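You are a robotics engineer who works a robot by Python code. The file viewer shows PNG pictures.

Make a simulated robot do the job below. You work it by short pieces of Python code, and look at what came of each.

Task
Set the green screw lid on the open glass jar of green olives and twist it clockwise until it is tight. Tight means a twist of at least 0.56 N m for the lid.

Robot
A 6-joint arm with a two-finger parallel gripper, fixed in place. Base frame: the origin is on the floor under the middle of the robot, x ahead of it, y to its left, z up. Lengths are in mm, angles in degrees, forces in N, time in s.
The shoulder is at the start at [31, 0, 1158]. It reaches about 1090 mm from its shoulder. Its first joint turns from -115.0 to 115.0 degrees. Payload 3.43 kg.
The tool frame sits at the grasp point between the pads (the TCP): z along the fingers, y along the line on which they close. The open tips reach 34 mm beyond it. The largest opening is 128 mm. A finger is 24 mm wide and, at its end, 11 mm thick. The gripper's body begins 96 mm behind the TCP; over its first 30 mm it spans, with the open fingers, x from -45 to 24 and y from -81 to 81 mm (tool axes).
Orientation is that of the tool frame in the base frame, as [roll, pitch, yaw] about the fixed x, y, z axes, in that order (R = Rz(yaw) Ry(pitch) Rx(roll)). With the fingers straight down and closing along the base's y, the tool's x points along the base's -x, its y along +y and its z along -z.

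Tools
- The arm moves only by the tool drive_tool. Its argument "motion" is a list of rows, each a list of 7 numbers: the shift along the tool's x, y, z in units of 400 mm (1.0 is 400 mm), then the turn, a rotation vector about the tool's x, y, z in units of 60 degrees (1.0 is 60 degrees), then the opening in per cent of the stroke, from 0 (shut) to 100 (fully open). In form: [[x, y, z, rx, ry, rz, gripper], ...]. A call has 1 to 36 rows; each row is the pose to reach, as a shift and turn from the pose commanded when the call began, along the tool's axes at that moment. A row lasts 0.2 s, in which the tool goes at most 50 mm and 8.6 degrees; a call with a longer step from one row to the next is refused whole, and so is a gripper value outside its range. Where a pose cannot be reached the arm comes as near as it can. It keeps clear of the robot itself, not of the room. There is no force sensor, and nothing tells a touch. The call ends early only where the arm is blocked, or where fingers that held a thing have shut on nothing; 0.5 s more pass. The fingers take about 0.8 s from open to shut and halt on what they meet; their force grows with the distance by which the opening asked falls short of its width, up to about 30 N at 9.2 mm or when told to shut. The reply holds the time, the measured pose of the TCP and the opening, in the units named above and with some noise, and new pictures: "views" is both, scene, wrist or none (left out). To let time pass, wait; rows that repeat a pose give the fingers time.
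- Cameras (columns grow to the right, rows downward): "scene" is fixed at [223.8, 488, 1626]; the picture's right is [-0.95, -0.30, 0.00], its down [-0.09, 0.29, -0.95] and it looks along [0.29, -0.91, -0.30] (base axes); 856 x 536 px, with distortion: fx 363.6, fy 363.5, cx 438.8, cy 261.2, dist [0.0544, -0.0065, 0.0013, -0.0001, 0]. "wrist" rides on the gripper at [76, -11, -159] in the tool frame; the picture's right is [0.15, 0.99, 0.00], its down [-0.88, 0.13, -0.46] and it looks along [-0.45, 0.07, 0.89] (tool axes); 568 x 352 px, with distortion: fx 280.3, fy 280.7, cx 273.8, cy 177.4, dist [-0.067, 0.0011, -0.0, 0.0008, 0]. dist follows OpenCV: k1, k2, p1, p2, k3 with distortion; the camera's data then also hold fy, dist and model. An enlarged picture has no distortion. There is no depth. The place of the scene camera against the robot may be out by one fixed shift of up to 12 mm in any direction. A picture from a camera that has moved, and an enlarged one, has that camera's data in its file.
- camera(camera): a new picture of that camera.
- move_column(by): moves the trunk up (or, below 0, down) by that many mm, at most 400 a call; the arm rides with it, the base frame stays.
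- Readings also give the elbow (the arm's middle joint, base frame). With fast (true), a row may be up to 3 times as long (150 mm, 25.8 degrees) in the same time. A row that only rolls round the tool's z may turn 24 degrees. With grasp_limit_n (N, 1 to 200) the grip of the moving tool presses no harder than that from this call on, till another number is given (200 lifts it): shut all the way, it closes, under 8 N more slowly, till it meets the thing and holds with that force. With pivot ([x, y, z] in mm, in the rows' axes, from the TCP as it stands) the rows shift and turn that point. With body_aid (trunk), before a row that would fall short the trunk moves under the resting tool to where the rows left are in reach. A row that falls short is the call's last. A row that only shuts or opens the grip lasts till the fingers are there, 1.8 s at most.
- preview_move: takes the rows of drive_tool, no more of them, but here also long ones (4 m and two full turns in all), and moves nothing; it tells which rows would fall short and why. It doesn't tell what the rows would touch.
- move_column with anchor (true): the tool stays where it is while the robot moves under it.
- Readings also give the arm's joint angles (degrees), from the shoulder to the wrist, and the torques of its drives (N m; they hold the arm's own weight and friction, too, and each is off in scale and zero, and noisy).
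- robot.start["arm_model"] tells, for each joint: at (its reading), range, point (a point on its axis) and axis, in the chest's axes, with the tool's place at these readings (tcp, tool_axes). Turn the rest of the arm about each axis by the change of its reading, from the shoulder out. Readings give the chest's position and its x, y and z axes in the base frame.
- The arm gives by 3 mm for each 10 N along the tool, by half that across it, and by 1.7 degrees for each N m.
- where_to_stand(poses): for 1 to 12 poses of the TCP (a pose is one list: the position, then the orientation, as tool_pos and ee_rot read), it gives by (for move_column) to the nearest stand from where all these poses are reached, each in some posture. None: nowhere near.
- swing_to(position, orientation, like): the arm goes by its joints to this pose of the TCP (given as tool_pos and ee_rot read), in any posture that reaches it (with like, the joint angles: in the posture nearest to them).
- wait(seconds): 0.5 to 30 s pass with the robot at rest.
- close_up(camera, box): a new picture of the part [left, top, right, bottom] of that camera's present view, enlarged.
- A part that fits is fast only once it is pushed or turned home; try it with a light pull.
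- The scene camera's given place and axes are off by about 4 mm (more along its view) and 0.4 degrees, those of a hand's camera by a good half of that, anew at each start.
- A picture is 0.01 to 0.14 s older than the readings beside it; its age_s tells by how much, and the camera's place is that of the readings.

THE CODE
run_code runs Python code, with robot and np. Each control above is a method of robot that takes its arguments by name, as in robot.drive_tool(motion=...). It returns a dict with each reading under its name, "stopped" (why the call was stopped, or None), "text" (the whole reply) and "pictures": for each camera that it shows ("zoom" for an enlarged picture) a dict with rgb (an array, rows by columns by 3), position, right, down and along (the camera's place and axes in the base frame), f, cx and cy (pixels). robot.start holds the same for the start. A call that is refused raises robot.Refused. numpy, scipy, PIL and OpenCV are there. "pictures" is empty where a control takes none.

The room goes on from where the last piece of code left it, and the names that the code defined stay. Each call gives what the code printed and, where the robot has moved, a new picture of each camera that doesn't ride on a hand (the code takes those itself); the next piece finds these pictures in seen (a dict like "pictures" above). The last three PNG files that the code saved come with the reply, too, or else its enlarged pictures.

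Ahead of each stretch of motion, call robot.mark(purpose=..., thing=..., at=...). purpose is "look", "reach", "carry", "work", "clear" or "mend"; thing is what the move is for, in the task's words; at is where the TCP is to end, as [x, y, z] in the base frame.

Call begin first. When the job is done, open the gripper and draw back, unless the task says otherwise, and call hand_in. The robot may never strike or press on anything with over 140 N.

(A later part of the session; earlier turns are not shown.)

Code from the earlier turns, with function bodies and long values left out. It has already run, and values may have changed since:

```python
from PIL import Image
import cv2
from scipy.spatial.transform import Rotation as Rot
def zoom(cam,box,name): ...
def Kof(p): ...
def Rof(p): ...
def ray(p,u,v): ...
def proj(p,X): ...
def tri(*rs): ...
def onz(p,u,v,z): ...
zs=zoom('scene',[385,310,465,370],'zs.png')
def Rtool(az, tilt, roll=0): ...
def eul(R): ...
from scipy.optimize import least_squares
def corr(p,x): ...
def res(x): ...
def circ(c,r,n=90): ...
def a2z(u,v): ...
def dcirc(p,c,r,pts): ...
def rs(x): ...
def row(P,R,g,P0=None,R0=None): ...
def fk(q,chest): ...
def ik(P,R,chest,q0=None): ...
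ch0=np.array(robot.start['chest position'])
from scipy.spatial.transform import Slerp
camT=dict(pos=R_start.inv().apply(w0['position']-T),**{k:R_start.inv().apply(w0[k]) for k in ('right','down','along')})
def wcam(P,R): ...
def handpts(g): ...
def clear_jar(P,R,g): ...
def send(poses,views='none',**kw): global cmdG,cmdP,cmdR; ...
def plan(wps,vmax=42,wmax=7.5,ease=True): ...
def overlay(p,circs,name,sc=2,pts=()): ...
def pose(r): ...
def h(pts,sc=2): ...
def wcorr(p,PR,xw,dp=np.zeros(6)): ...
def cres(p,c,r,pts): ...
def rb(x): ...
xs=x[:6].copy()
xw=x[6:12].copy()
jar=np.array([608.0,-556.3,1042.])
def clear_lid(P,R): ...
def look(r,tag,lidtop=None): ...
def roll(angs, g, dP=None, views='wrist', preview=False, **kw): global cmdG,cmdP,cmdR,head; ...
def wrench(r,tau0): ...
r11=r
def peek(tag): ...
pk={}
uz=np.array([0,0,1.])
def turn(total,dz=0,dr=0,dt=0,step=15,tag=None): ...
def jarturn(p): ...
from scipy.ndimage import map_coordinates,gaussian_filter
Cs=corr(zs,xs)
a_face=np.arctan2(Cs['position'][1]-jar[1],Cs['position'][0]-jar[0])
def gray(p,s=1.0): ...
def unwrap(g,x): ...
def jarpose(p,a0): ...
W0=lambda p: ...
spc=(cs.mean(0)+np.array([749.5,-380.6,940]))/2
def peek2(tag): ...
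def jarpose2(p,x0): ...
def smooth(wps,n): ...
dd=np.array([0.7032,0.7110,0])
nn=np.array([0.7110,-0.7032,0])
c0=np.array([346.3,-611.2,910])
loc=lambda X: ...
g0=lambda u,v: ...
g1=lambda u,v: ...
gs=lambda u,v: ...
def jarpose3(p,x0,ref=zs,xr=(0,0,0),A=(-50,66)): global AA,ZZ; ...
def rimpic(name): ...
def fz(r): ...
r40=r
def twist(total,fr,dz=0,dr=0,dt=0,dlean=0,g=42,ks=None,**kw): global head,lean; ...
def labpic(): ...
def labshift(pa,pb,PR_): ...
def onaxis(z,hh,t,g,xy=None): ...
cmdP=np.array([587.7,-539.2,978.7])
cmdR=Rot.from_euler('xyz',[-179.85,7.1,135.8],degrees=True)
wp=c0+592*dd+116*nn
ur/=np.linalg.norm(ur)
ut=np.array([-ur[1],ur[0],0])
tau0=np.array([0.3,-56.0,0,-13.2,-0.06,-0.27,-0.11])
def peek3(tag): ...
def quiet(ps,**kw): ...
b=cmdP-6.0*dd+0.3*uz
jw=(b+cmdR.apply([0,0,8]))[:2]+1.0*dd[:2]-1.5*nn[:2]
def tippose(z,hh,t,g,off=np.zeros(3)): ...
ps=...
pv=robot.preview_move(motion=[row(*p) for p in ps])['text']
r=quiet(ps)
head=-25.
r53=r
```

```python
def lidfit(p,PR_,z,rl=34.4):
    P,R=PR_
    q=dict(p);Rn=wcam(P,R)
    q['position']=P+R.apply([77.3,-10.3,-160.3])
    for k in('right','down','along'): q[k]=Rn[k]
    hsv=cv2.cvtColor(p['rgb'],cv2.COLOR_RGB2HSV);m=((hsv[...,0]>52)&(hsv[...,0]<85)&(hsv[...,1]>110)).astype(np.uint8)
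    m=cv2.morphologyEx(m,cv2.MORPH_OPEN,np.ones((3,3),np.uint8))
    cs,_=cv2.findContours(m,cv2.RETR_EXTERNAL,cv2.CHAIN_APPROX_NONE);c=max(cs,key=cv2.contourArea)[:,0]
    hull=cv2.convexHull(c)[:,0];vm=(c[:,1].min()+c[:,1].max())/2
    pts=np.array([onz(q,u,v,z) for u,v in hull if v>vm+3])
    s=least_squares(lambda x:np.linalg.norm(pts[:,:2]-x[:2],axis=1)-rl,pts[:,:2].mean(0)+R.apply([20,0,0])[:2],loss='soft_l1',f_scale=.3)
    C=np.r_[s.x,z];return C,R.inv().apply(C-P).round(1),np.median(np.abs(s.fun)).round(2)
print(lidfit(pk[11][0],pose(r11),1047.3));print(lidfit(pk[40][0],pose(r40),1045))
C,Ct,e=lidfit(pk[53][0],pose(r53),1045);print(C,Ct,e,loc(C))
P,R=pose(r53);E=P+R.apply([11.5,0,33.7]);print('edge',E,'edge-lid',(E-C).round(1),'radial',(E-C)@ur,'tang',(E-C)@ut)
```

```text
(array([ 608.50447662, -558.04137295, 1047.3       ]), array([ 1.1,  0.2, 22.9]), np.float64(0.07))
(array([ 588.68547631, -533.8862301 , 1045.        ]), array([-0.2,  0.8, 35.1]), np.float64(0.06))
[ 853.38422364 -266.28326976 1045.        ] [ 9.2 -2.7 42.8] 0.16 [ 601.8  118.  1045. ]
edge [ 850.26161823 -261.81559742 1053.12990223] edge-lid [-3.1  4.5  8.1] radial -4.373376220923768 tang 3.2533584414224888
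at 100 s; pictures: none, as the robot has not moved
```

```python
tau0=np.array([0.25,-53.2,0,-13.7,-0.13,-0.38,-0.11]);SC=np.array([1,1.1,.885,1,1,1])
def wrench(r,tau0):
    q=np.array(r['joint angles']);ch=np.array(r['chest position']);P,R,_=fk(q,ch);cp=[11.5,0,33.7];C=P+R.apply(cp)
    J=[]
    for i in (0,1,3,4,5,6):
        q2=q.copy();q2[i]+=.01;P2,R2=fk(q2,ch)[:2]
        J.append(np.r_[(P2+R2.apply(cp)-C)/1000,(R2*R.inv()).as_rotvec()]/np.radians(.01))
    J=np.array(J);dt=(np.array(r['joint torques'])-tau0)[[0,1,3,4,5,6]]/SC
    sg=np.array([.5,1,.35,.05,.05,.03])+.05*np.abs(dt)
    y=R.apply([0,1,0]);xh=np.cross(y,[0,0,-1])
    A=np.vstack([J/sg[:,None],np.r_[0,0,0,y/.05],np.r_[0,0,0,xh/2]]);w=np.linalg.lstsq(A,np.r_[dt/sg,0,0],rcond=None)[0]
    qy=np.array([w[4],-w[3],0])@y/max(-w[2],5)*1000
    print(' F',w[:3].round(1),'|F| %.0f radial %.1f tang %.1f q_y %.0f'%(np.linalg.norm(w[:3]),w[:3]@ur,w[:3]@ut,qy),'M',w[3:].round(2),'dtau',dt.round(2));return w
robot.mark(purpose='work',thing='green screw lid',at=[851.,-265.,1081.])
b=cmdP+cmdR.apply([0,-3.3,0])-8*uz;d=-14*uz+2.5*ur+1.8*ut
r=quiet([(b+4*uz,cmdR,42),(b+.5*uz,cmdR,42),(b+.25*d,cmdR,42),(b+.65*d,cmdR,42),(b+d,cmdR,42)]);r54=r
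peek3(54);print(lidfit(pk[54][0],pose(r),1045))
```

```text
t 101.1 loc [ 599.9  115.  1082.3] cmd [ 601.9  118.1 1067.6] rot [-179.9, 16.7, 155.2] gap 53.4 q [17.2, 56.0, 0.0, 44.6, -2.5, 63.1, 8.4] stopped None
 F [  6.7   0.6 -31.2] |F| 32 radial 6.1 tang 2.7 q_y 2 M [-0.04  0.02  0.04] dtau [-2.330e+00  2.671e+01  1.311e+01  9.000e-01  4.300e-01 -1.000e-02]
  F_d 5.2 F_n 4.3
(array([ 852.96561542, -267.1228767 , 1045.        ]), array([ 7.4, -0. , 36.7]), np.float64(0.12))
at 101 s; pictures: scene, p54.png
```

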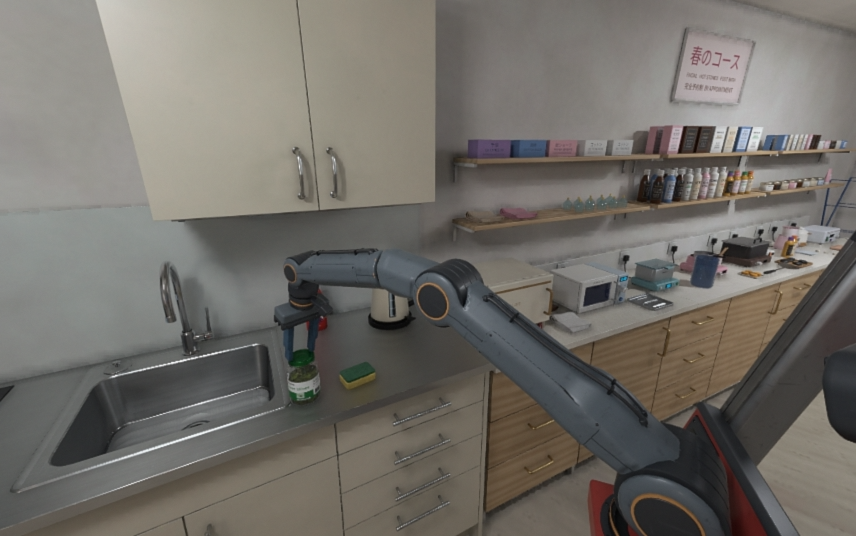

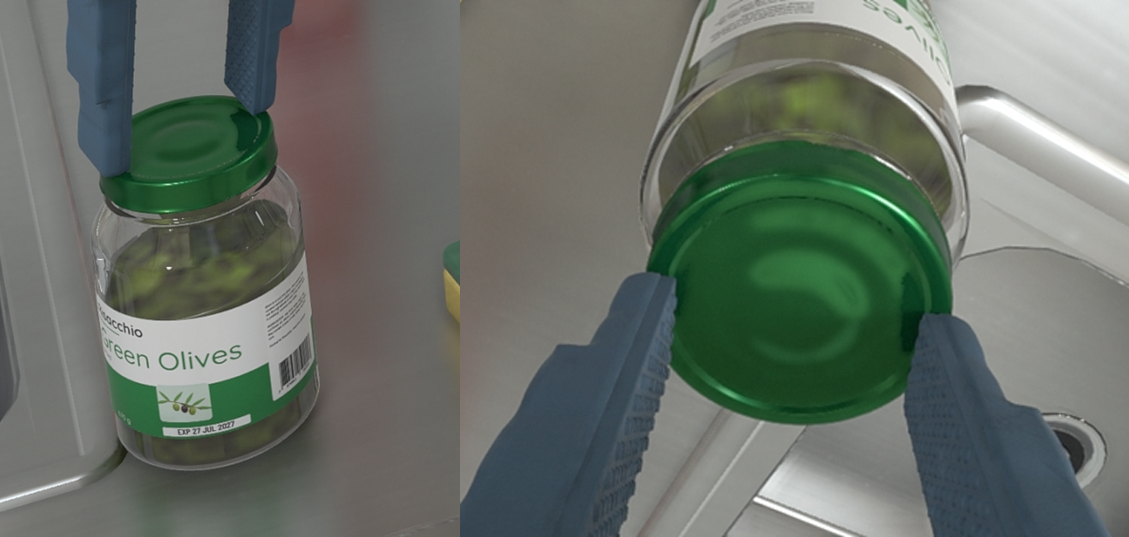

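```python
b=cmdP.copy();d=-17*uz+4.0*ur+3.0*ut
r=quiet([(b+k*d,cmdR,42) for k in(.3,.65,.9,1)]);r55=r
peek3(55);print(lidfit(pk[55][0],pose(r),1045))
def labpic(): return zoom('wrist',[228,10,352,87],'tmp.png')
lab55=labpic();rim55=rimpic('rim55.png');Image.fromarray(lab55['rgb']).save('lab.png')
```

```text
t 102.3 loc [ 602.5  116.2 1083.3] cmd [ 606.4  120.4 1050.6] rot [-179.5, 16.8, 155.5] gap 53.4 q [16.9, 56.9, 0.0, 43.1, -3.2, 63.6, 8.7] stopped None
 F [ 17.1   4.1 -68.2] |F| 70 radial 14.9 tang 9.3 q_y 9 M [-0.55  0.25 -0.12] dtau [-7.84 56.84 29.06  2.57  0.57  0.08]
  F_d 15.0 F_n 9.2
(array([ 855.9779884 , -266.46907917, 1045.        ]), array([ 7.3, -0.1, 37.8]), np.float64(0.04))
at 102 s; pictures: scene, tmp.png, rim55.png, lab.png
```

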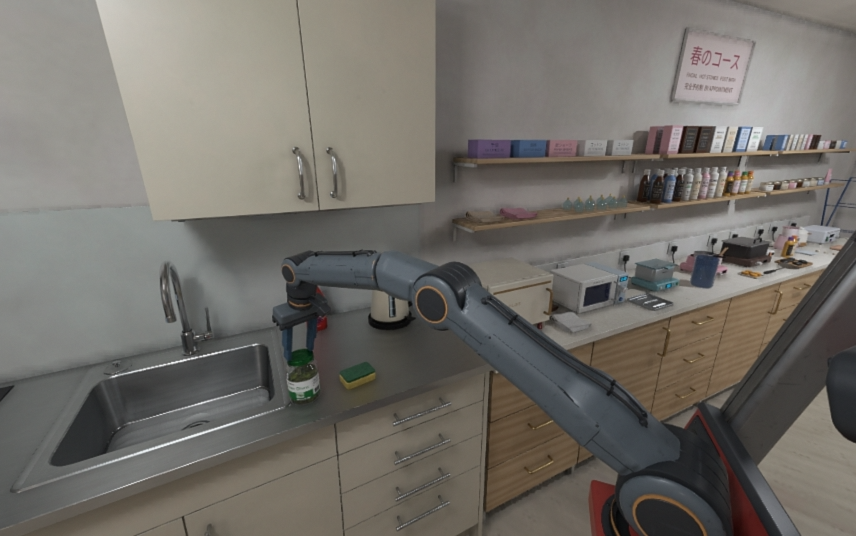

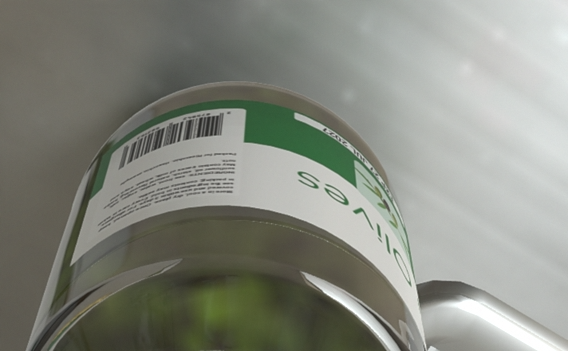

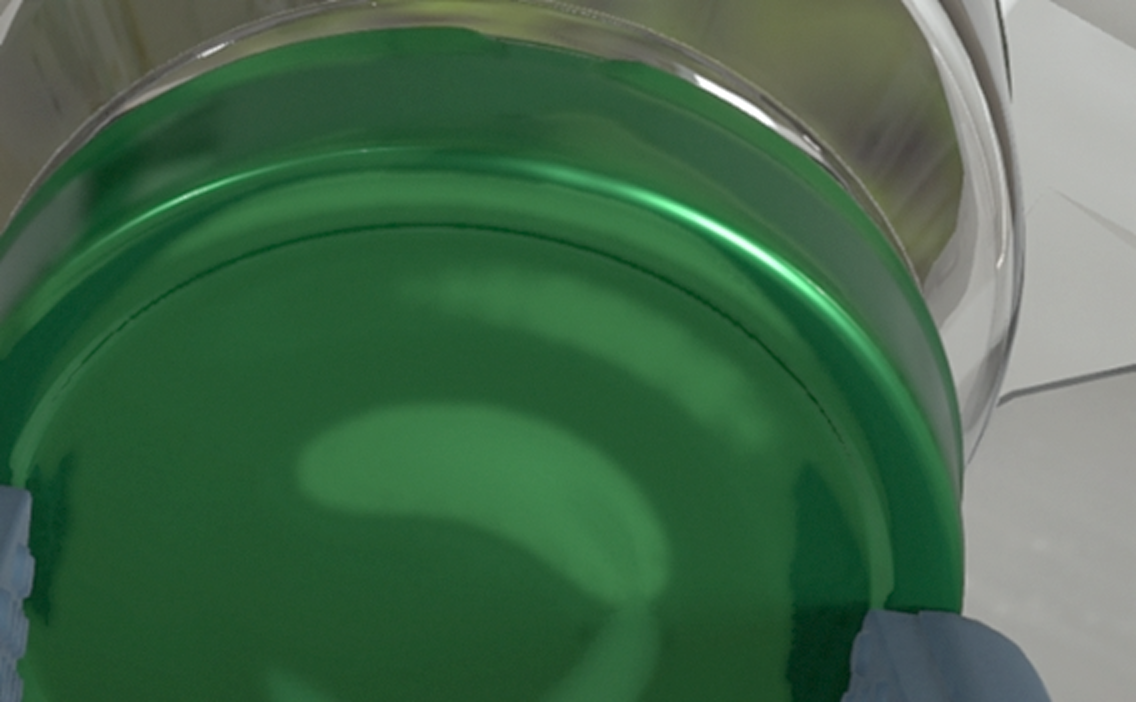

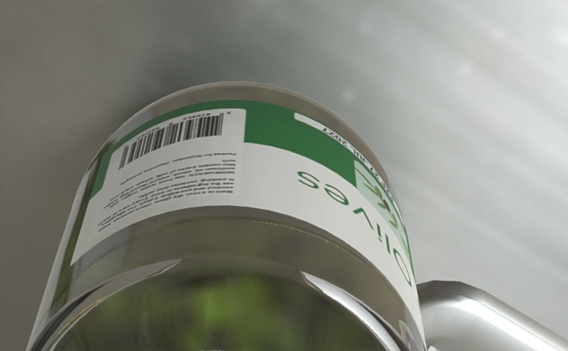

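```python
A6,Z6=np.meshgrid(np.radians(np.arange(-35,66,.7)),np.arange(924,984,.7))
B6=np.c_[41.6*np.cos(a_face+A6).ravel(),41.6*np.sin(a_face+A6).ravel(),Z6.ravel()-910]
def jarR(x): return Rot.from_rotvec(np.radians(x[3]*np.cross(uz,dd)+x[4]*np.cross(uz,nn)))*Rot.from_euler('z',-x[0],degrees=True)
def jarO(x): return c0+x[1]*dd+x[2]*nn+uz*(36*np.radians(np.hypot(x[3],x[4])))
def samp(g,c,X):
    uv=proj(c,X);v=map_coordinates(g,[uv[:,1],uv[:,0]],order=1);return (v-v.mean())/v.std()
def jar5(p,x0):
    c=corr(p,xs);x=np.array(x0,float)
    for s_ in (4,2,1):
        rf=samp(gray(zs,s_),Cs,B6+[jar[0],jar[1],910]);g=gray(p,s_)
        s=least_squares(lambda y:samp(g,c,jarR(y-100+x).apply(B6)+jarO(y-100+x))-rf,np.full(5,100.),diff_step=5e-4);x=s.x-100+x
    return x.round(2),round(float(np.std(s.fun)),2)
for k in (53,54,55): print(k,jar5(pk[k][1],[0,603,118,0,0]))
Image.open('p55.png').save('p55b.png')
```

```text
53 (array([-4.0000e-01,  6.0670e+02,  1.1713e+02, -1.3700e+00, -1.0000e-01]), 0.09)
54 (array([-2.7000e-01,  6.0363e+02,  1.1749e+02, -2.4000e-01,  1.4000e-01]), 0.08)
55 (array([-3.2000e-01,  6.0355e+02,  1.1756e+02,  8.6000e-01,  9.9000e-01]), 0.09)
at 102 s; pictures: p55b.png
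```

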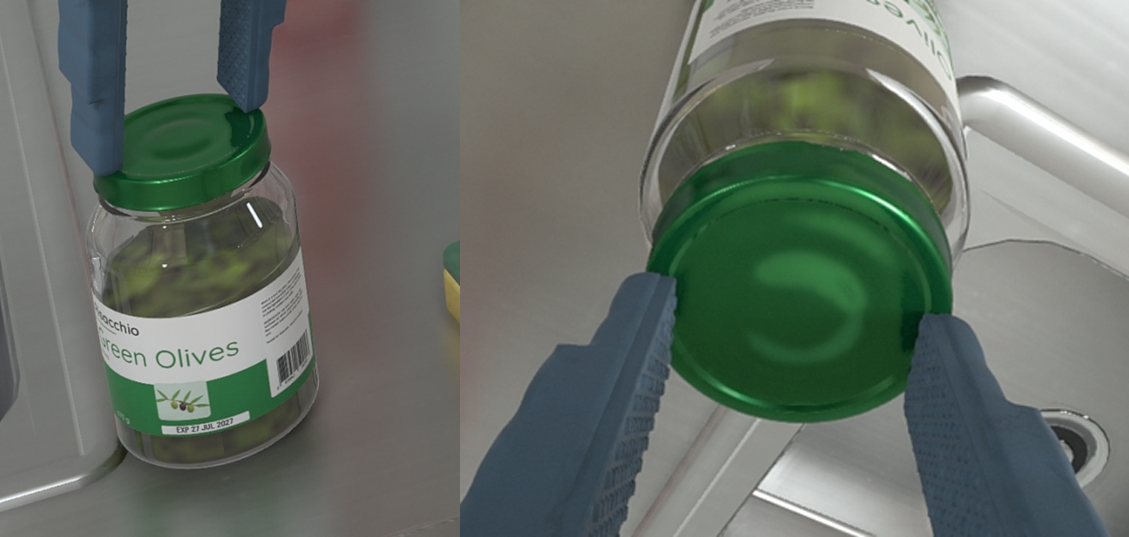

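```python
LT=np.array([7.3,0,35.5])
def wtwist(angs,d=np.zeros(3),tiltv=np.zeros(3),ks=None,**kw):
    global head,Rt
    C=cmdP+cmdR.apply(LT);ps=[]
    for i,a in enumerate(angs):
        k=min(1,(i+1)/2) if ks is None else ks[i]
        R=Rot.from_rotvec(np.radians(Rt+k*tiltv))*Rtool(head-a,16)
        ps.append((C+k*d-R.apply(LT),R,42))
    r=quiet(ps,**kw);head-=angs[-1];Rt=Rt+k*tiltv;print('  yaw lag %.2f'%((r['ee_rot'][2]-eul(cmdR)[2]+180)%360-180));return r
Rt=np.zeros(3)
def labshift2(pa,pb,PR_):
    P,R=PR_;c=wcorr(pa,PR_,xw);C=P+R.apply(LT);xh=R.apply([1,0,0]);a0=np.arctan2(xh[1],xh[0])
    A,Z=np.meshgrid(np.radians(np.arange(-55,55,.5)),np.arange(-122,-64,.7))
    def un(g,x):
        a=a0+A+np.radians(x[0]);X=np.c_[(41.5*np.cos(a)+x[1]*Z/-93).ravel(),(41.5*np.sin(a)+x[2]*Z/-93).ravel(),Z.ravel()]
        return samp(g,c,C+X)
    hp=lambda p,s:np.log(gray(p,s)+5)-gaussian_filter(np.log(gray(p,s)+5),10)
    x=np.zeros(3)
    for s_ in (5,3,1):
        rf=un(hp(pa,s_),[0,0,0]);g=hp(pb,s_)
        s=least_squares(lambda x:un(g,x-100)-rf,x+100,diff_step=5e-4);x=s.x-100
    return x.round(2),round(float(np.std(s.fun)),2)
def report(tag,yaw0):
    l=labpic();print('  gain vs 55',labshift2(lab55,l,pose(r55)));peek3(tag);j=jar5(pk[tag][1],[yaw0,603.5,117,0,0]);print('  jar',j[0].tolist(),j[1]);rimpic('rim%s.png'%tag);return j[0]
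r=wtwist([0,1,3.5,6.5,9,10],d=0.8*dd-0.5*uz,tiltv=-1.3*np.cross(uz,dd));r56=r
j56=report(56,8)
```

```text
t 103.6 loc [ 602.   116.5 1083.7] cmd [ 606.8  120.2 1050. ] rot [179.4, 17.4, 146.0] gap 53.9 q [16.5, 56.7, 0.0, 43.4, -5.0, 63.2, 18.8] stopped None
 F [ 16.4   6.3 -68.5] |F| 71 radial 13.6 tang 11.1 q_y 11 M [-0.6   0.41 -0.55] dtau [-9.02 57.94 29.65  3.39  1.18  0.47]
  F_d 16.0 F_n 7.2
  yaw lag 1.37
  gain vs 55 (array([ 0.53, -1.64,  0.39]), 0.13)
  jar [7.77, 606.01, 116.8, -0.48, 1.65] 0.12
at 104 s; pictures: scene, p56.png, rim56.png
```

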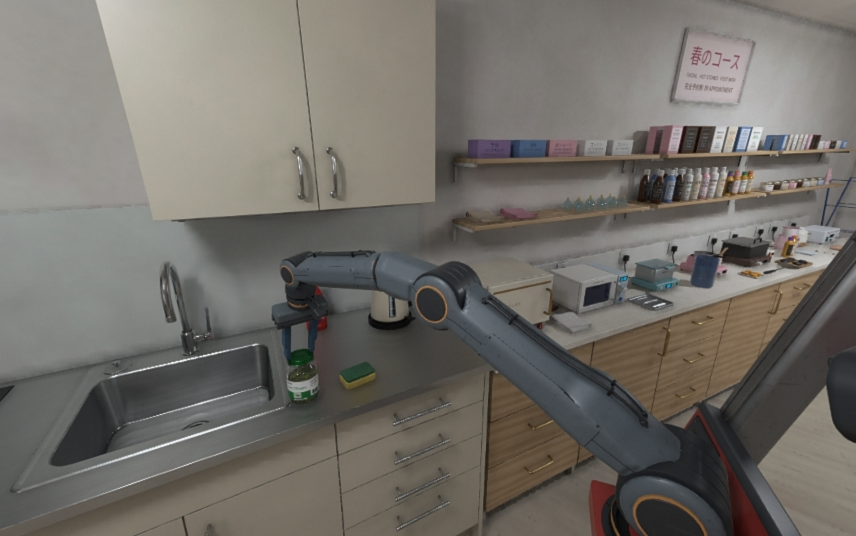

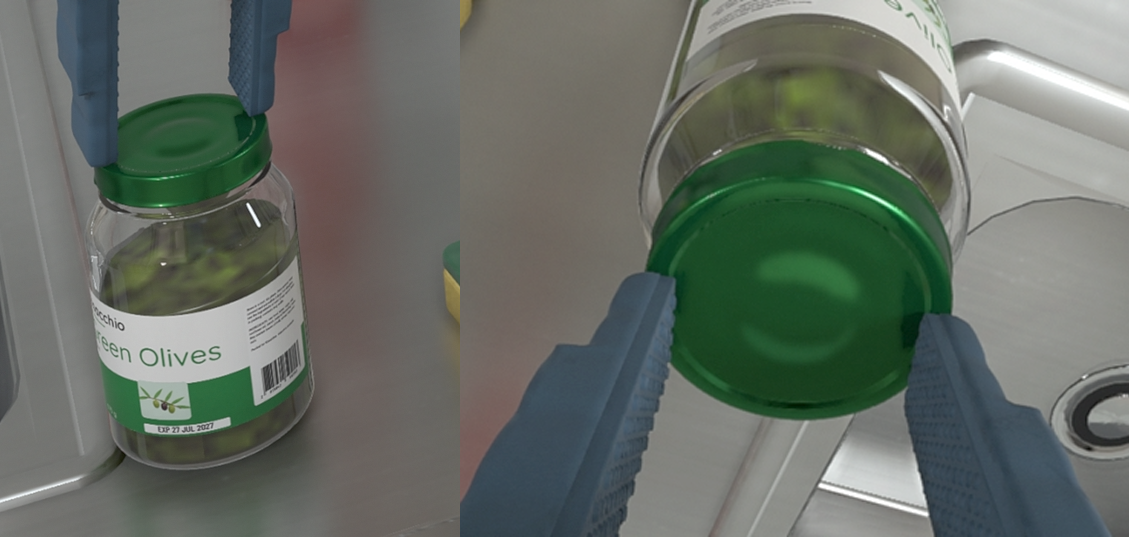

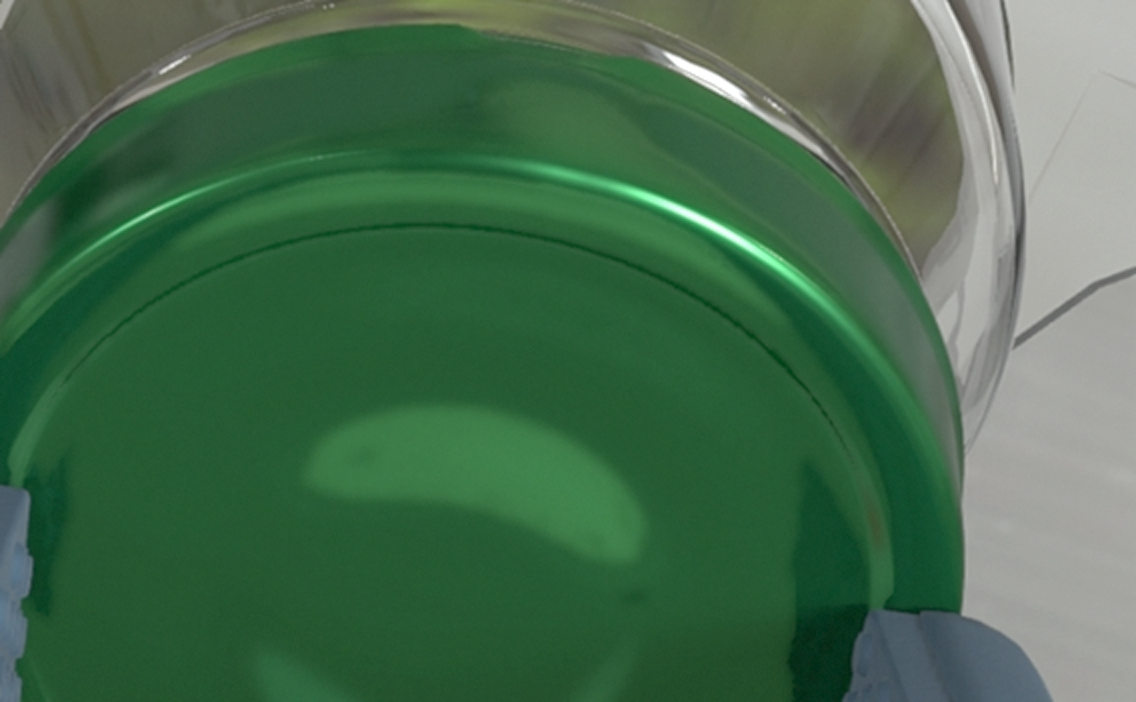

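```python
r=wtwist([25.5],ks=[1],fast=True);r57=r
j57=report(57,j56[0]+r56['ee_rot'][2]-r['ee_rot'][2]-2)
```

```text
t 104.2 loc [ 603.1  114.6 1081.4] cmd [ 608.1  120.3 1050.1] rot [179.7, 17.1, 119.9] gap 54.0 q [14.3, 62.0, 0.0, 33.4, -12.5, 72.8, 48.3] stopped None
 F [ 17.2   7.4 -65.2] |F| 68 radial 14.0 tang 12.5 q_y 19 M [-0.62  1.08 -0.53] dtau [-10.3   54.54  28.28   5.45  -0.15   0.35]
  F_d 17.4 F_n 7.0
  yaw lag 0.75
  gain vs 55 (array([ 1.01,  1.02, -0.83]), 0.48)
  jar [34.87, 603.14, 118.52, -0.09, 0.59] 0.32
at 104 s; pictures: scene, p57.png, rim57.png
```

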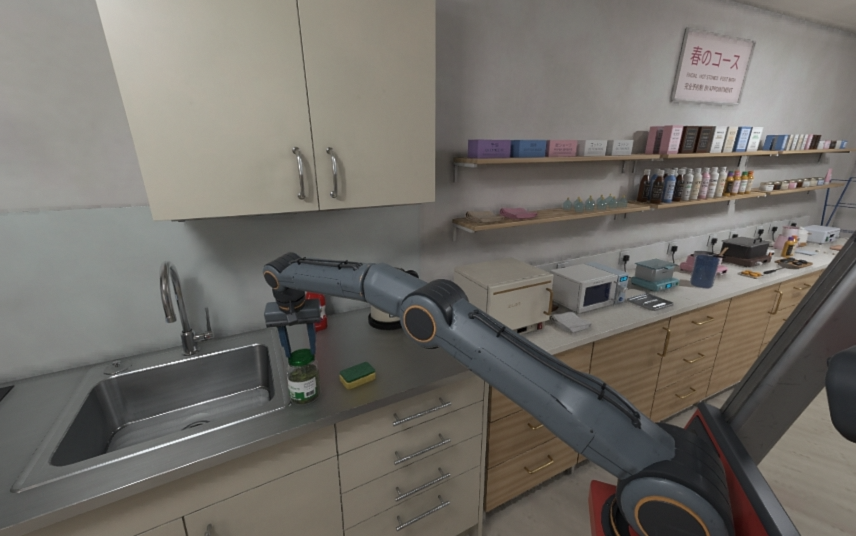

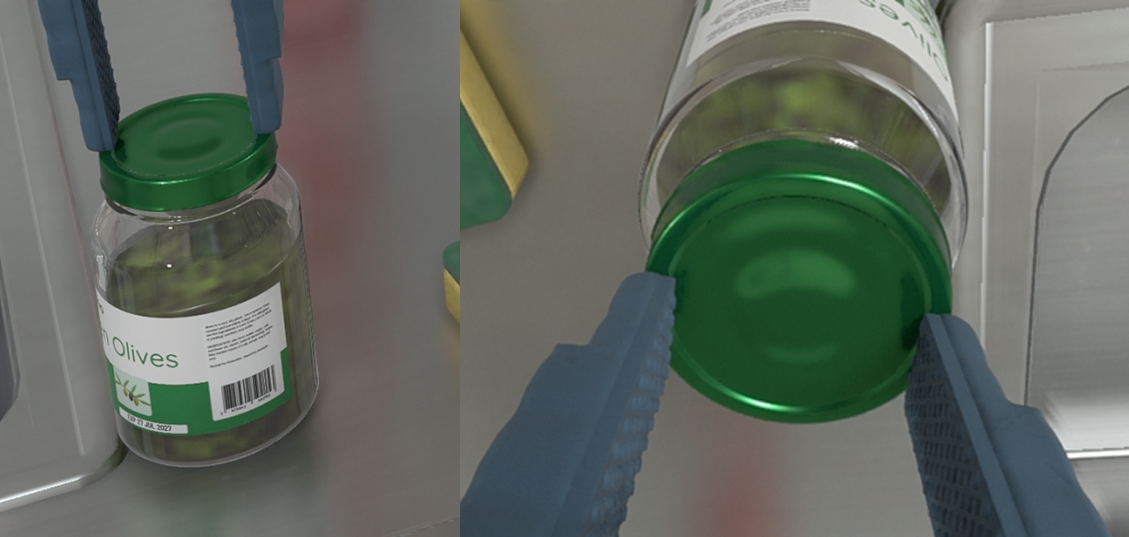

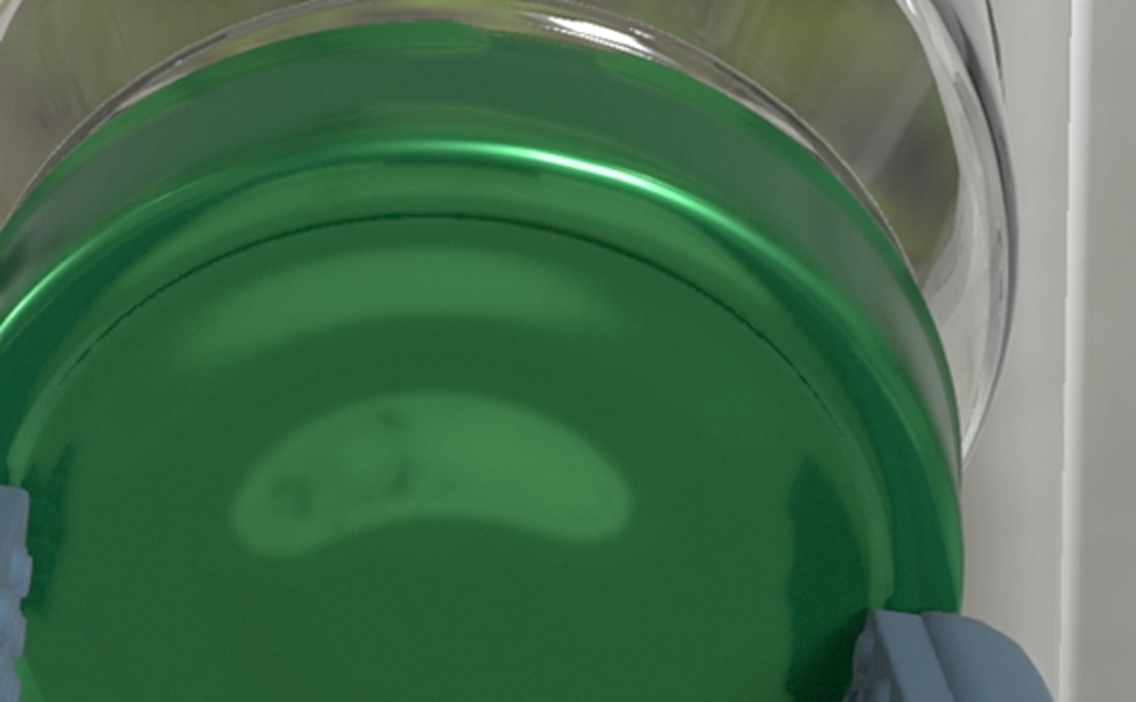

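```python
wz57=zoom('wrist',[205,20,365,135],'tmp.png')
def toolcam(p):
    q=dict(p);q['position']=np.array([77.3,-10.3,-160.3])
    for k in('right','down','along'): q[k]=camT[k]
    return q
def jar_in_tool(p,R,Clid,yaw0,alim=55):
    c=toolcam(p);xh=R.apply([1,0,0]);a_cam=np.arctan2(xh[1],xh[0])+np.radians(yaw0)
    A,Z=np.meshgrid(np.radians(np.arange(-50,120,.7)),np.arange(926,984,.7));m=(np.abs((a_face+A-a_cam+np.pi)%(2*np.pi)-np.pi)<np.radians(alim)).ravel()
    B=np.c_[41.6*np.cos(a_face+A).ravel(),41.6*np.sin(a_face+A).ravel(),Z.ravel()-1045]
    def TF(x): return Rot.from_rotvec(np.radians([x[1],x[2],0]))*R.inv()*Rot.from_euler('z',-x[0],degrees=True),np.array(Clid)+x[3:6]
    x=np.array([yaw0,0,0,0,0,0.]);Rj,o=TF(x);uv=proj(c,Rj.apply(B)+o);H,W=p['rgb'].shape[:2]
    m&=(uv[:,1]>8)&(uv[:,0]>8)&(uv[:,0]<W-8)&(A.ravel()<np.radians(88))&(A.ravel()>np.radians(-22));B=B[m]
    hsv=cv2.cvtColor(p['rgb'],cv2.COLOR_RGB2HSV);mk=((hsv[...,0]>55)&(hsv[...,0]<85)&(hsv[...,1]>110)).astype(np.uint8)
    mk=cv2.morphologyEx(mk,cv2.MORPH_OPEN,np.ones((3,3),np.uint8));cs,_=cv2.findContours(mk,cv2.RETR_EXTERNAL,cv2.CHAIN_APPROX_NONE);cc=max(cs,key=cv2.contourArea)[:,0]
    hull=cv2.convexHull(cc)[:,0];hull=hull[hull[:,1]>(cc[:,1].min()+cc[:,1].max())/2+3];rays=np.array([ray(c,u,v)[1] for u,v in hull])
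    Xref=Rot.from_euler('z',-27.03,degrees=True).apply(B)+[jar[0]+2.31,jar[1]+.98,1045]
    for s_ in (3,1.5,.8):
        rf=samp(gray(pk[16][1],s_),Cs,Xref);g=gray(p,s_*.7)
        def f(y):
            xx=y-100+x;Rj,o=TF(xx);n=Rj.apply([0,0,1]);t=((o-c['position'])@n)/(rays@n)
            return np.r_[(samp(g,c,Rj.apply(B)+o)-rf)*30/np.sqrt(len(B)),(np.linalg.norm(c['position']+rays*t[:,None]-o,axis=1)-34.4)*2,xx[5]*1]
        s=least_squares(f,np.full(6,100.),diff_step=5e-4,loss='soft_l1');x=s.x-100+x
    return c,TF(x),x,np.linalg.norm(s.fun[:len(B)])/30
def strip(p,c,tf):
    Rj,o=tf;A,Z=np.meshgrid(np.radians(np.arange(-30,70,.08)),np.arange(-6,-20,-.12))
    B=np.c_[35*np.cos(a_face+A).ravel(),35*np.sin(a_face+A).ravel(),Z.ravel()];uv=proj(c,Rj.apply(B)+o)
    im=np.dstack([map_coordinates(p['rgb'][...,k].astype(float),[uv[:,1],uv[:,0]],order=3).reshape(A.shape) for k in range(3)])
    return np.clip(255*(np.clip(im,0,255)/255)**.65,0,255).astype(np.uint8)
ims=[]
for k,R_,Cl,y0 in[(55,pose(r55)[1],[7.3,0,36],0),(56,pose(r56)[1],[7.3,0,36],8),(57,pose(r57)[1],[7.3,0,36],34),(54,pose(r54)[1],[7.3,0,36],0)]:
    c,tf,xx,e=jar_in_tool(pk[k][0],R_,Cl,y0);print(k,xx.round(2),round(e,2));ims.append(strip(pk[k][0],c,tf))
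im=np.vstack(ims).copy()
for a in range(0,1250,125): im[::6,a]=[255,0,0]
Image.fromarray(im).save('strips.png')
```

```text
55 [ 0.51  0.4   1.85 -0.71  0.38  1.8 ] 0.73
56 [ 9.17 -0.94  2.01 -0.19 -0.02  1.66] 0.7
57 [34.9  -0.82 -0.39  0.48 -0.42  0.48] 0.53
54 [-3.07  0.6   1.6  -1.55  0.92  2.57] 0.83
at 104 s; pictures: tmp.png, strips.png
```

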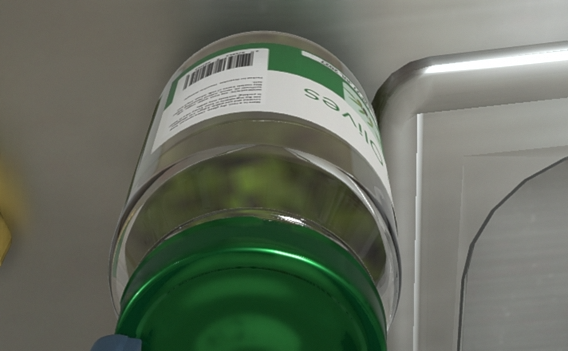

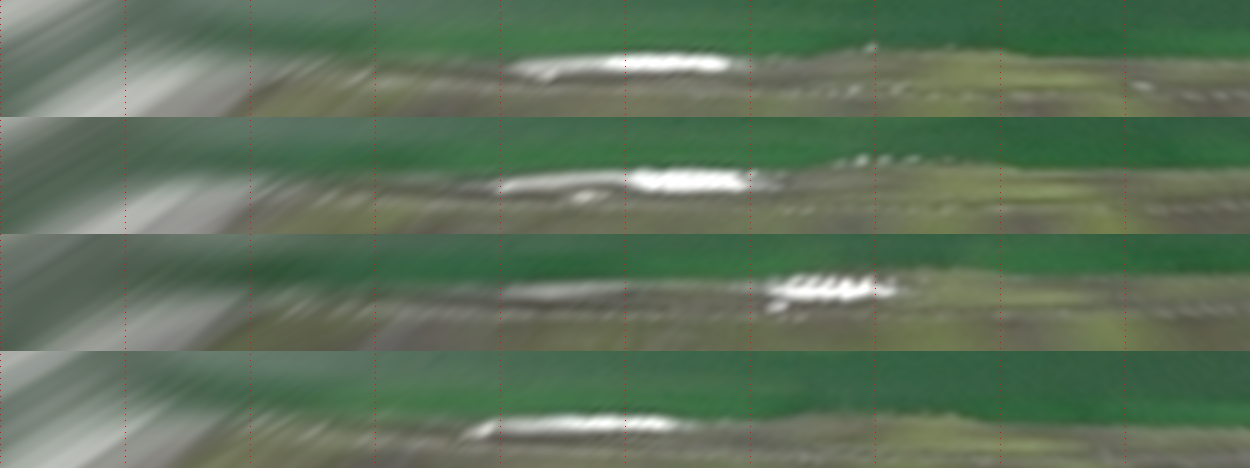

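```python
robot.mark(purpose='reach',thing='glass jar of green olives',at=[854.,-266.,982.])
d=-6.2*dd-5*nn+32*uz;b=cmdP.copy()
jw=(c0+601.3*dd+119*nn)[:2]
ps=[(b+k*d,cmdR,42) for k in(.25,.6,.9)]+[(b+d+6*uz,cmdR,42),(b+d+6*uz,cmdR,83)]+[onaxis(z,hh,t,83,jw) for z,hh,t in[(1078,-58,15.6),(1058,-54,14.5),(1030,-48.5,12.7),(1004,-43.5,11.1),(988,-41,10.3),(982,-40,10)]]
pv=robot.preview_move(motion=[row(*p) for p in ps])['text'];print(pv,ik(ps[-1][0]+54*uz,ps[-1][1],ch0)[0].round(1));assert pv.startswith('every')
r=quiet(ps);head=-40.;r58=r
peek3(58);print(jar5(pk[58][1],[35,603.5,118,0,0]))
```

```text
every row is in reach [16.8 66.8 -0.  29.1 -4.1 74.9 24. ]
t 107.6 loc [600.2 117.2 981.7] cmd [601.2 117.6 981.9] rot [-179.9, 10.2, 140.3] gap 106.3 q [16.8, 67.1, 0.0, 35.9, -4.4, 67.6, 24.3] stopped None
 F [-0.4  0.1  0.7] |F| 1 radial -0.4 tang -0.1 q_y 2 M [-0.01  0.   -0.03] dtau [ 0.05 -3.19  0.4  -0.03  0.09  0.03]
  F_d -0.3 F_n -0.3
(array([ 38.41, 602.57, 113.23,  -1.45,   1.69]), 0.63)
at 108 s; pictures: scene, p58.png
```

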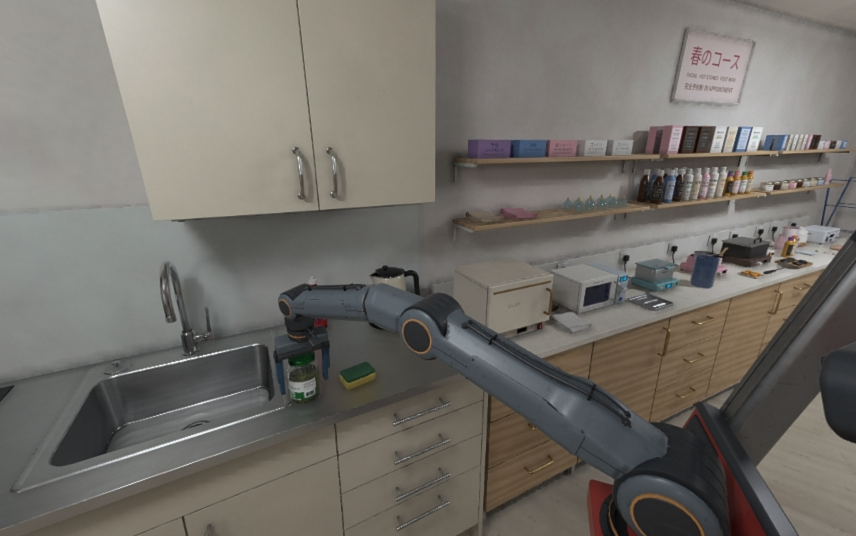

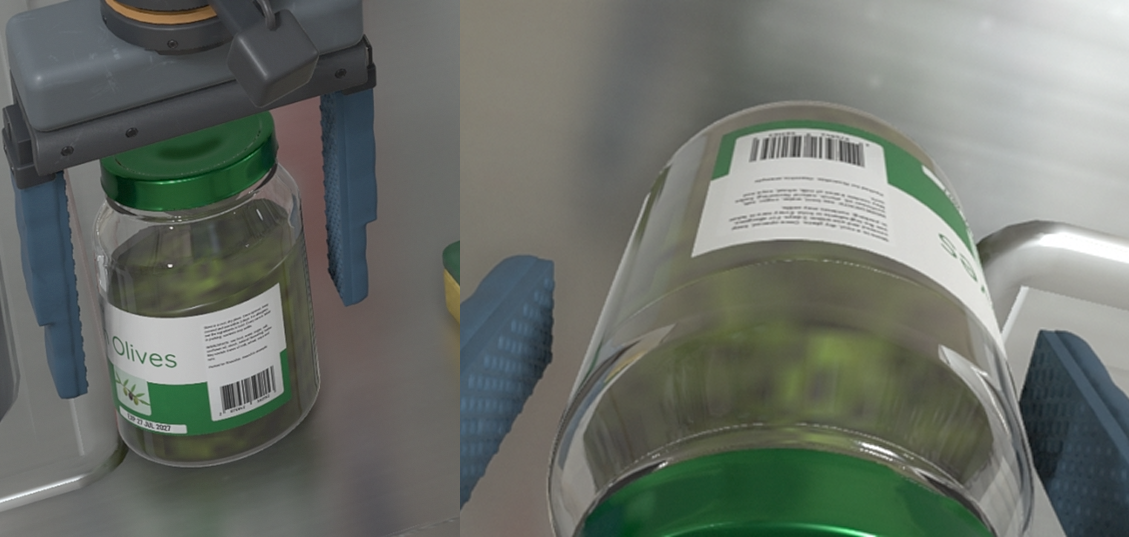

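```python
r=quiet([(cmdP,cmdR,0)]);assert 79<r['finger_gap']<85
tgt=np.array([604.5,-554.5,981.9])
robot.mark(purpose='carry',thing='glass jar of green olives',at=[604.5,-554.5,982.])
p0=cmdP*[1,1,0];v=tgt*[1,1,0]-p0;Lh=np.linalg.norm(v);v/=Lh;print(Lh,(spc-p0)@v)
ps=smooth([(p0+1000*uz+2*v,Rtool(-40,10),0),(p0+1026*uz+25*v,Rtool(-37,10),0),(p0+1036*uz+80*v,Rtool(-30,10),0),(p0+1036*uz+190*v,Rtool(-15,10),0),(p0+1027*uz+260*v,Rtool(-5,10),0),(p0+1004*uz+(Lh-22)*v,Rtool(4,10),0),(p0+991*uz+Lh*v,Rtool(5,10),0),(tgt,Rtool(5,10),0)],28)
print([(round((p[0]-p0)@v),round(p[0][2])) for p in ps]);pv=robot.preview_move(motion=[row(*p) for p in ps])['text'];print(pv);assert pv.startswith('every')
ur=np.r_[tgt[:2]-[31,-1],0];rad=np.linalg.norm(ur);ur/=rad;ut=np.array([-ur[1],ur[0],0])
r=quiet(ps);head=5.;r59=r
pk[59]=peek('59')
zp=zoom('scene',[392,298,452,336],'zp.png')
P,R=pose(r59)
overlay(corr(zp,xs),[],'zp2.png',sc=1.5,pts=[P+R.apply([x,y,-96]) for x in(24,0,-24,-45) for y in(81,-81)])
```

```text
t 109.3 loc [600.5 117.2 981.7] cmd [601.2 117.6 981.9] rot [-179.9, 10.2, 140.3] gap 81.6 q [16.8, 67.2, 0.0, 35.8, -4.4, 67.7, 24.3] stopped None
 F [ 0.1 -0.2 -1.2] |F| 1 radial 0.2 tang -0.2 q_y 55 M [-0.21  0.18 -0.06] dtau [ 0.21  0.61  0.75 -0.27  0.11  0.01]
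  F_d -0.1 F_n 0.2
380.2075807053031 154.91257554029727
[(0, 983), (0, 988), (1, 994), (3, 1002), (9, 1013), (20, 1023), (33, 1029), (50, 1033), (70, 1036), (91, 1036), (113, 1036), (136, 1036), (160, 1036), (184, 1036), (207, 1035), (231, 1032), (253, 1028), (275, 1024), (296, 1021), (315, 1017), (332, 1012), (347, 1008), (360, 1003), (373, 998), (380, 993), (380, 988), (380, 983), (380, 982)]
every row is in reach
t 115.1 loc [223.8 143.4 980.7] cmd [221.9 143.7 981.9] rot [-179.9, 10.1, -175.0] gap 81.6 q [46.3, 55.2, 0.0, 59.1, 9.1, 59.5, -55.4] stopped None
 F [ 1.2 -1.7  6.4] |F| 7 radial 2.0 tang -0.4 q_y -134 M [0.67 0.05 0.09] dtau [ 0.36 -5.84 -2.78  0.47 -0.18  0.01]
  F_d -0.4 F_n 2.0
at 115 s; pictures: scene, p59.png, zp.png, zp2.png
```

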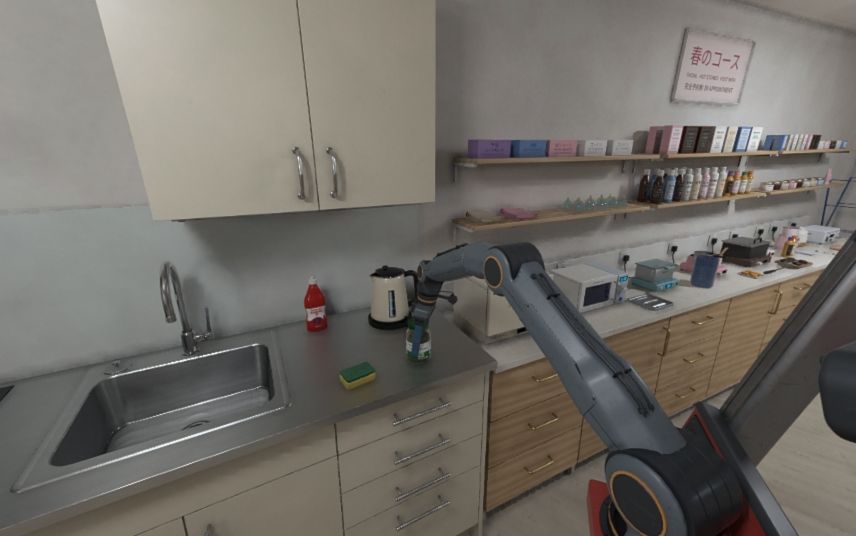

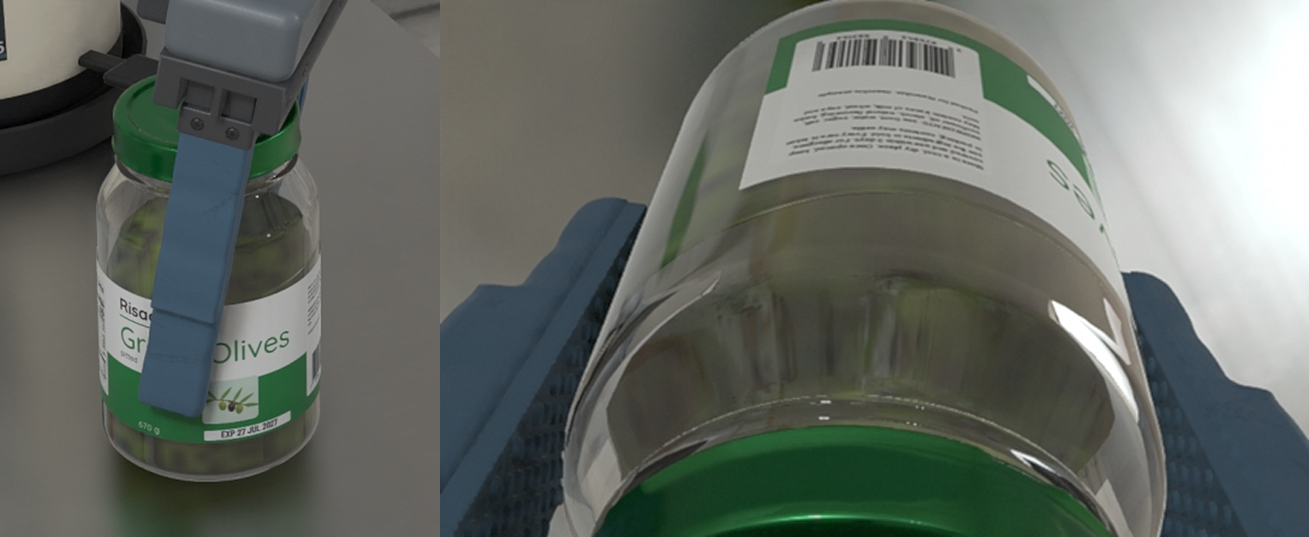

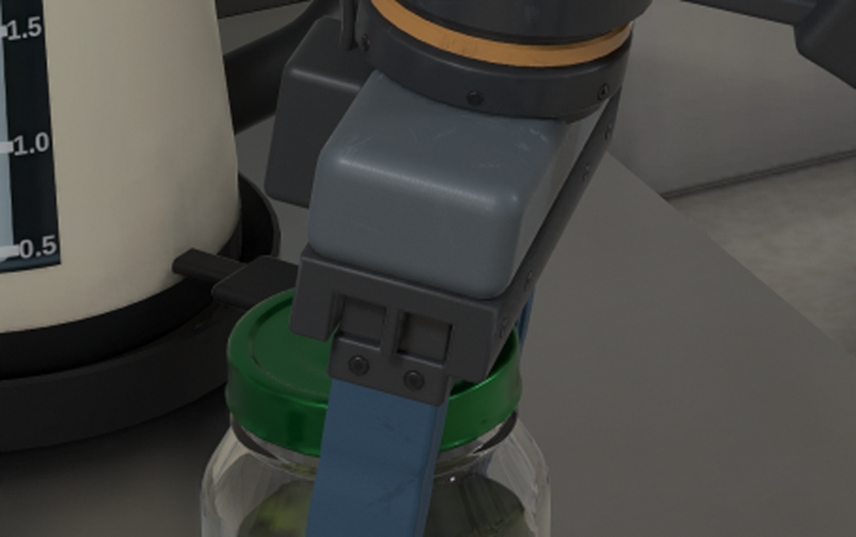

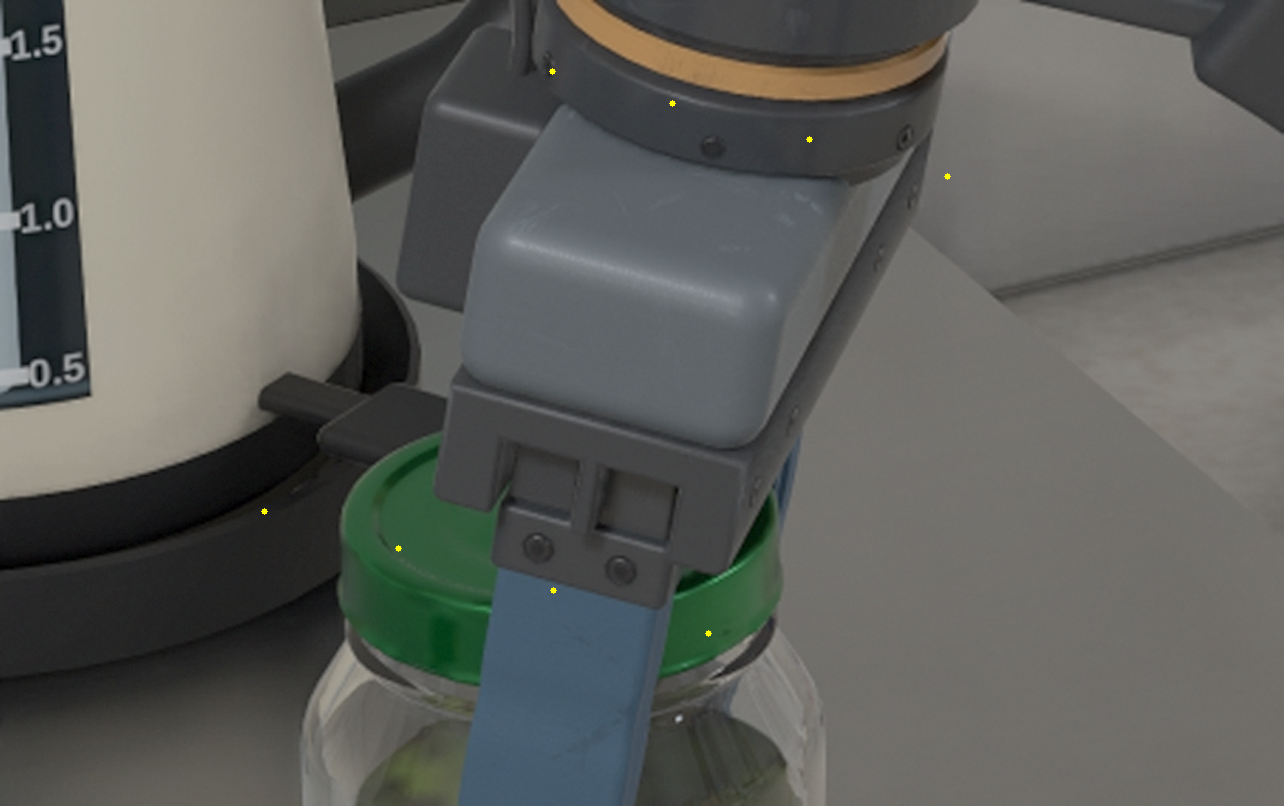

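```python
jw=(cmdP+cmdR.apply([0,0,8]))[:2]+np.array([0.8,0.6]);print(jw)
LP=np.array([-6.5,6.,-94.2])
def palmR(hh,comp=0.,tl_=3.0):
    R0=Rtool(hh,0);low=R0.apply([np.cos(np.radians(25)),-np.sin(np.radians(25)),0])
    return Rot.from_rotvec(np.radians(comp)*ut)*Rot.from_rotvec(np.radians(tl_)*np.cross(uz,low))*R0
Rp=palmR(-15);Pp=np.array([*jw,1046+5])-Rp.apply(LP);print(Pp,eul(Rp),min((Pp+Rp.apply([x,y,34]))[2] for x in(-12,12) for y in(-60,60)))
robot.mark(purpose='reach',thing='green screw lid',at=[float(Pp[0]),float(Pp[1]),952.])
b=cmdP-1.5*uz;sl=Slerp([0,1],Rot.concatenate([cmdR,Rp]))
ps=[(b,cmdR,0),(b,cmdR,86)]+[(b+(Pp-b)*k,sl(k),86) for k in(.12,.38,.68,.9,1)]
r=quiet(ps);head=-15.;r60=r;print(r['tool_pos'],r['joint torques'])
pk[60]=peek('60')
ww=r['pictures']['wrist'];Image.fromarray(cv2.resize(ww['rgb'],None,fx=2,fy=2)).save('ww.png')
AA,ZZ=None,None
print(jarpose3(pk[60][1],[-10,1,3],A=(-12,55)))
```

```text
[ 606.68389915 -553.77892451]
[ 603.71898866 -557.03405661  956.48807789] [178.73, 2.72, 164.97] 920.6383960414319
t 117.4 loc [221.2 144.1 954.8] cmd [219.5 144.9 956.5] rot [178.9, 2.9, 165.0] gap 109.5 q [44.9, 60.6, 0.0, 51.8, 2.7, 65.7, -30.9] stopped None
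 F [-0.5  0.6 -0.4] |F| 1 radial -0.8 tang 0.1 q_y -16 M [ 0.07 -0.02 -0.02] dtau [ 0.04 -0.49  0.81  0.08  0.25  0.03]
  F_d 0.0 F_n -0.8
[604.3, -555.2, 954.8] [0.29, -53.74, -0.14, -12.98, -0.05, -0.13, -0.08]
(array([-9.12,  1.21,  3.76]), 0.07)
at 117 s; pictures: scene, p60.png, ww.png
```

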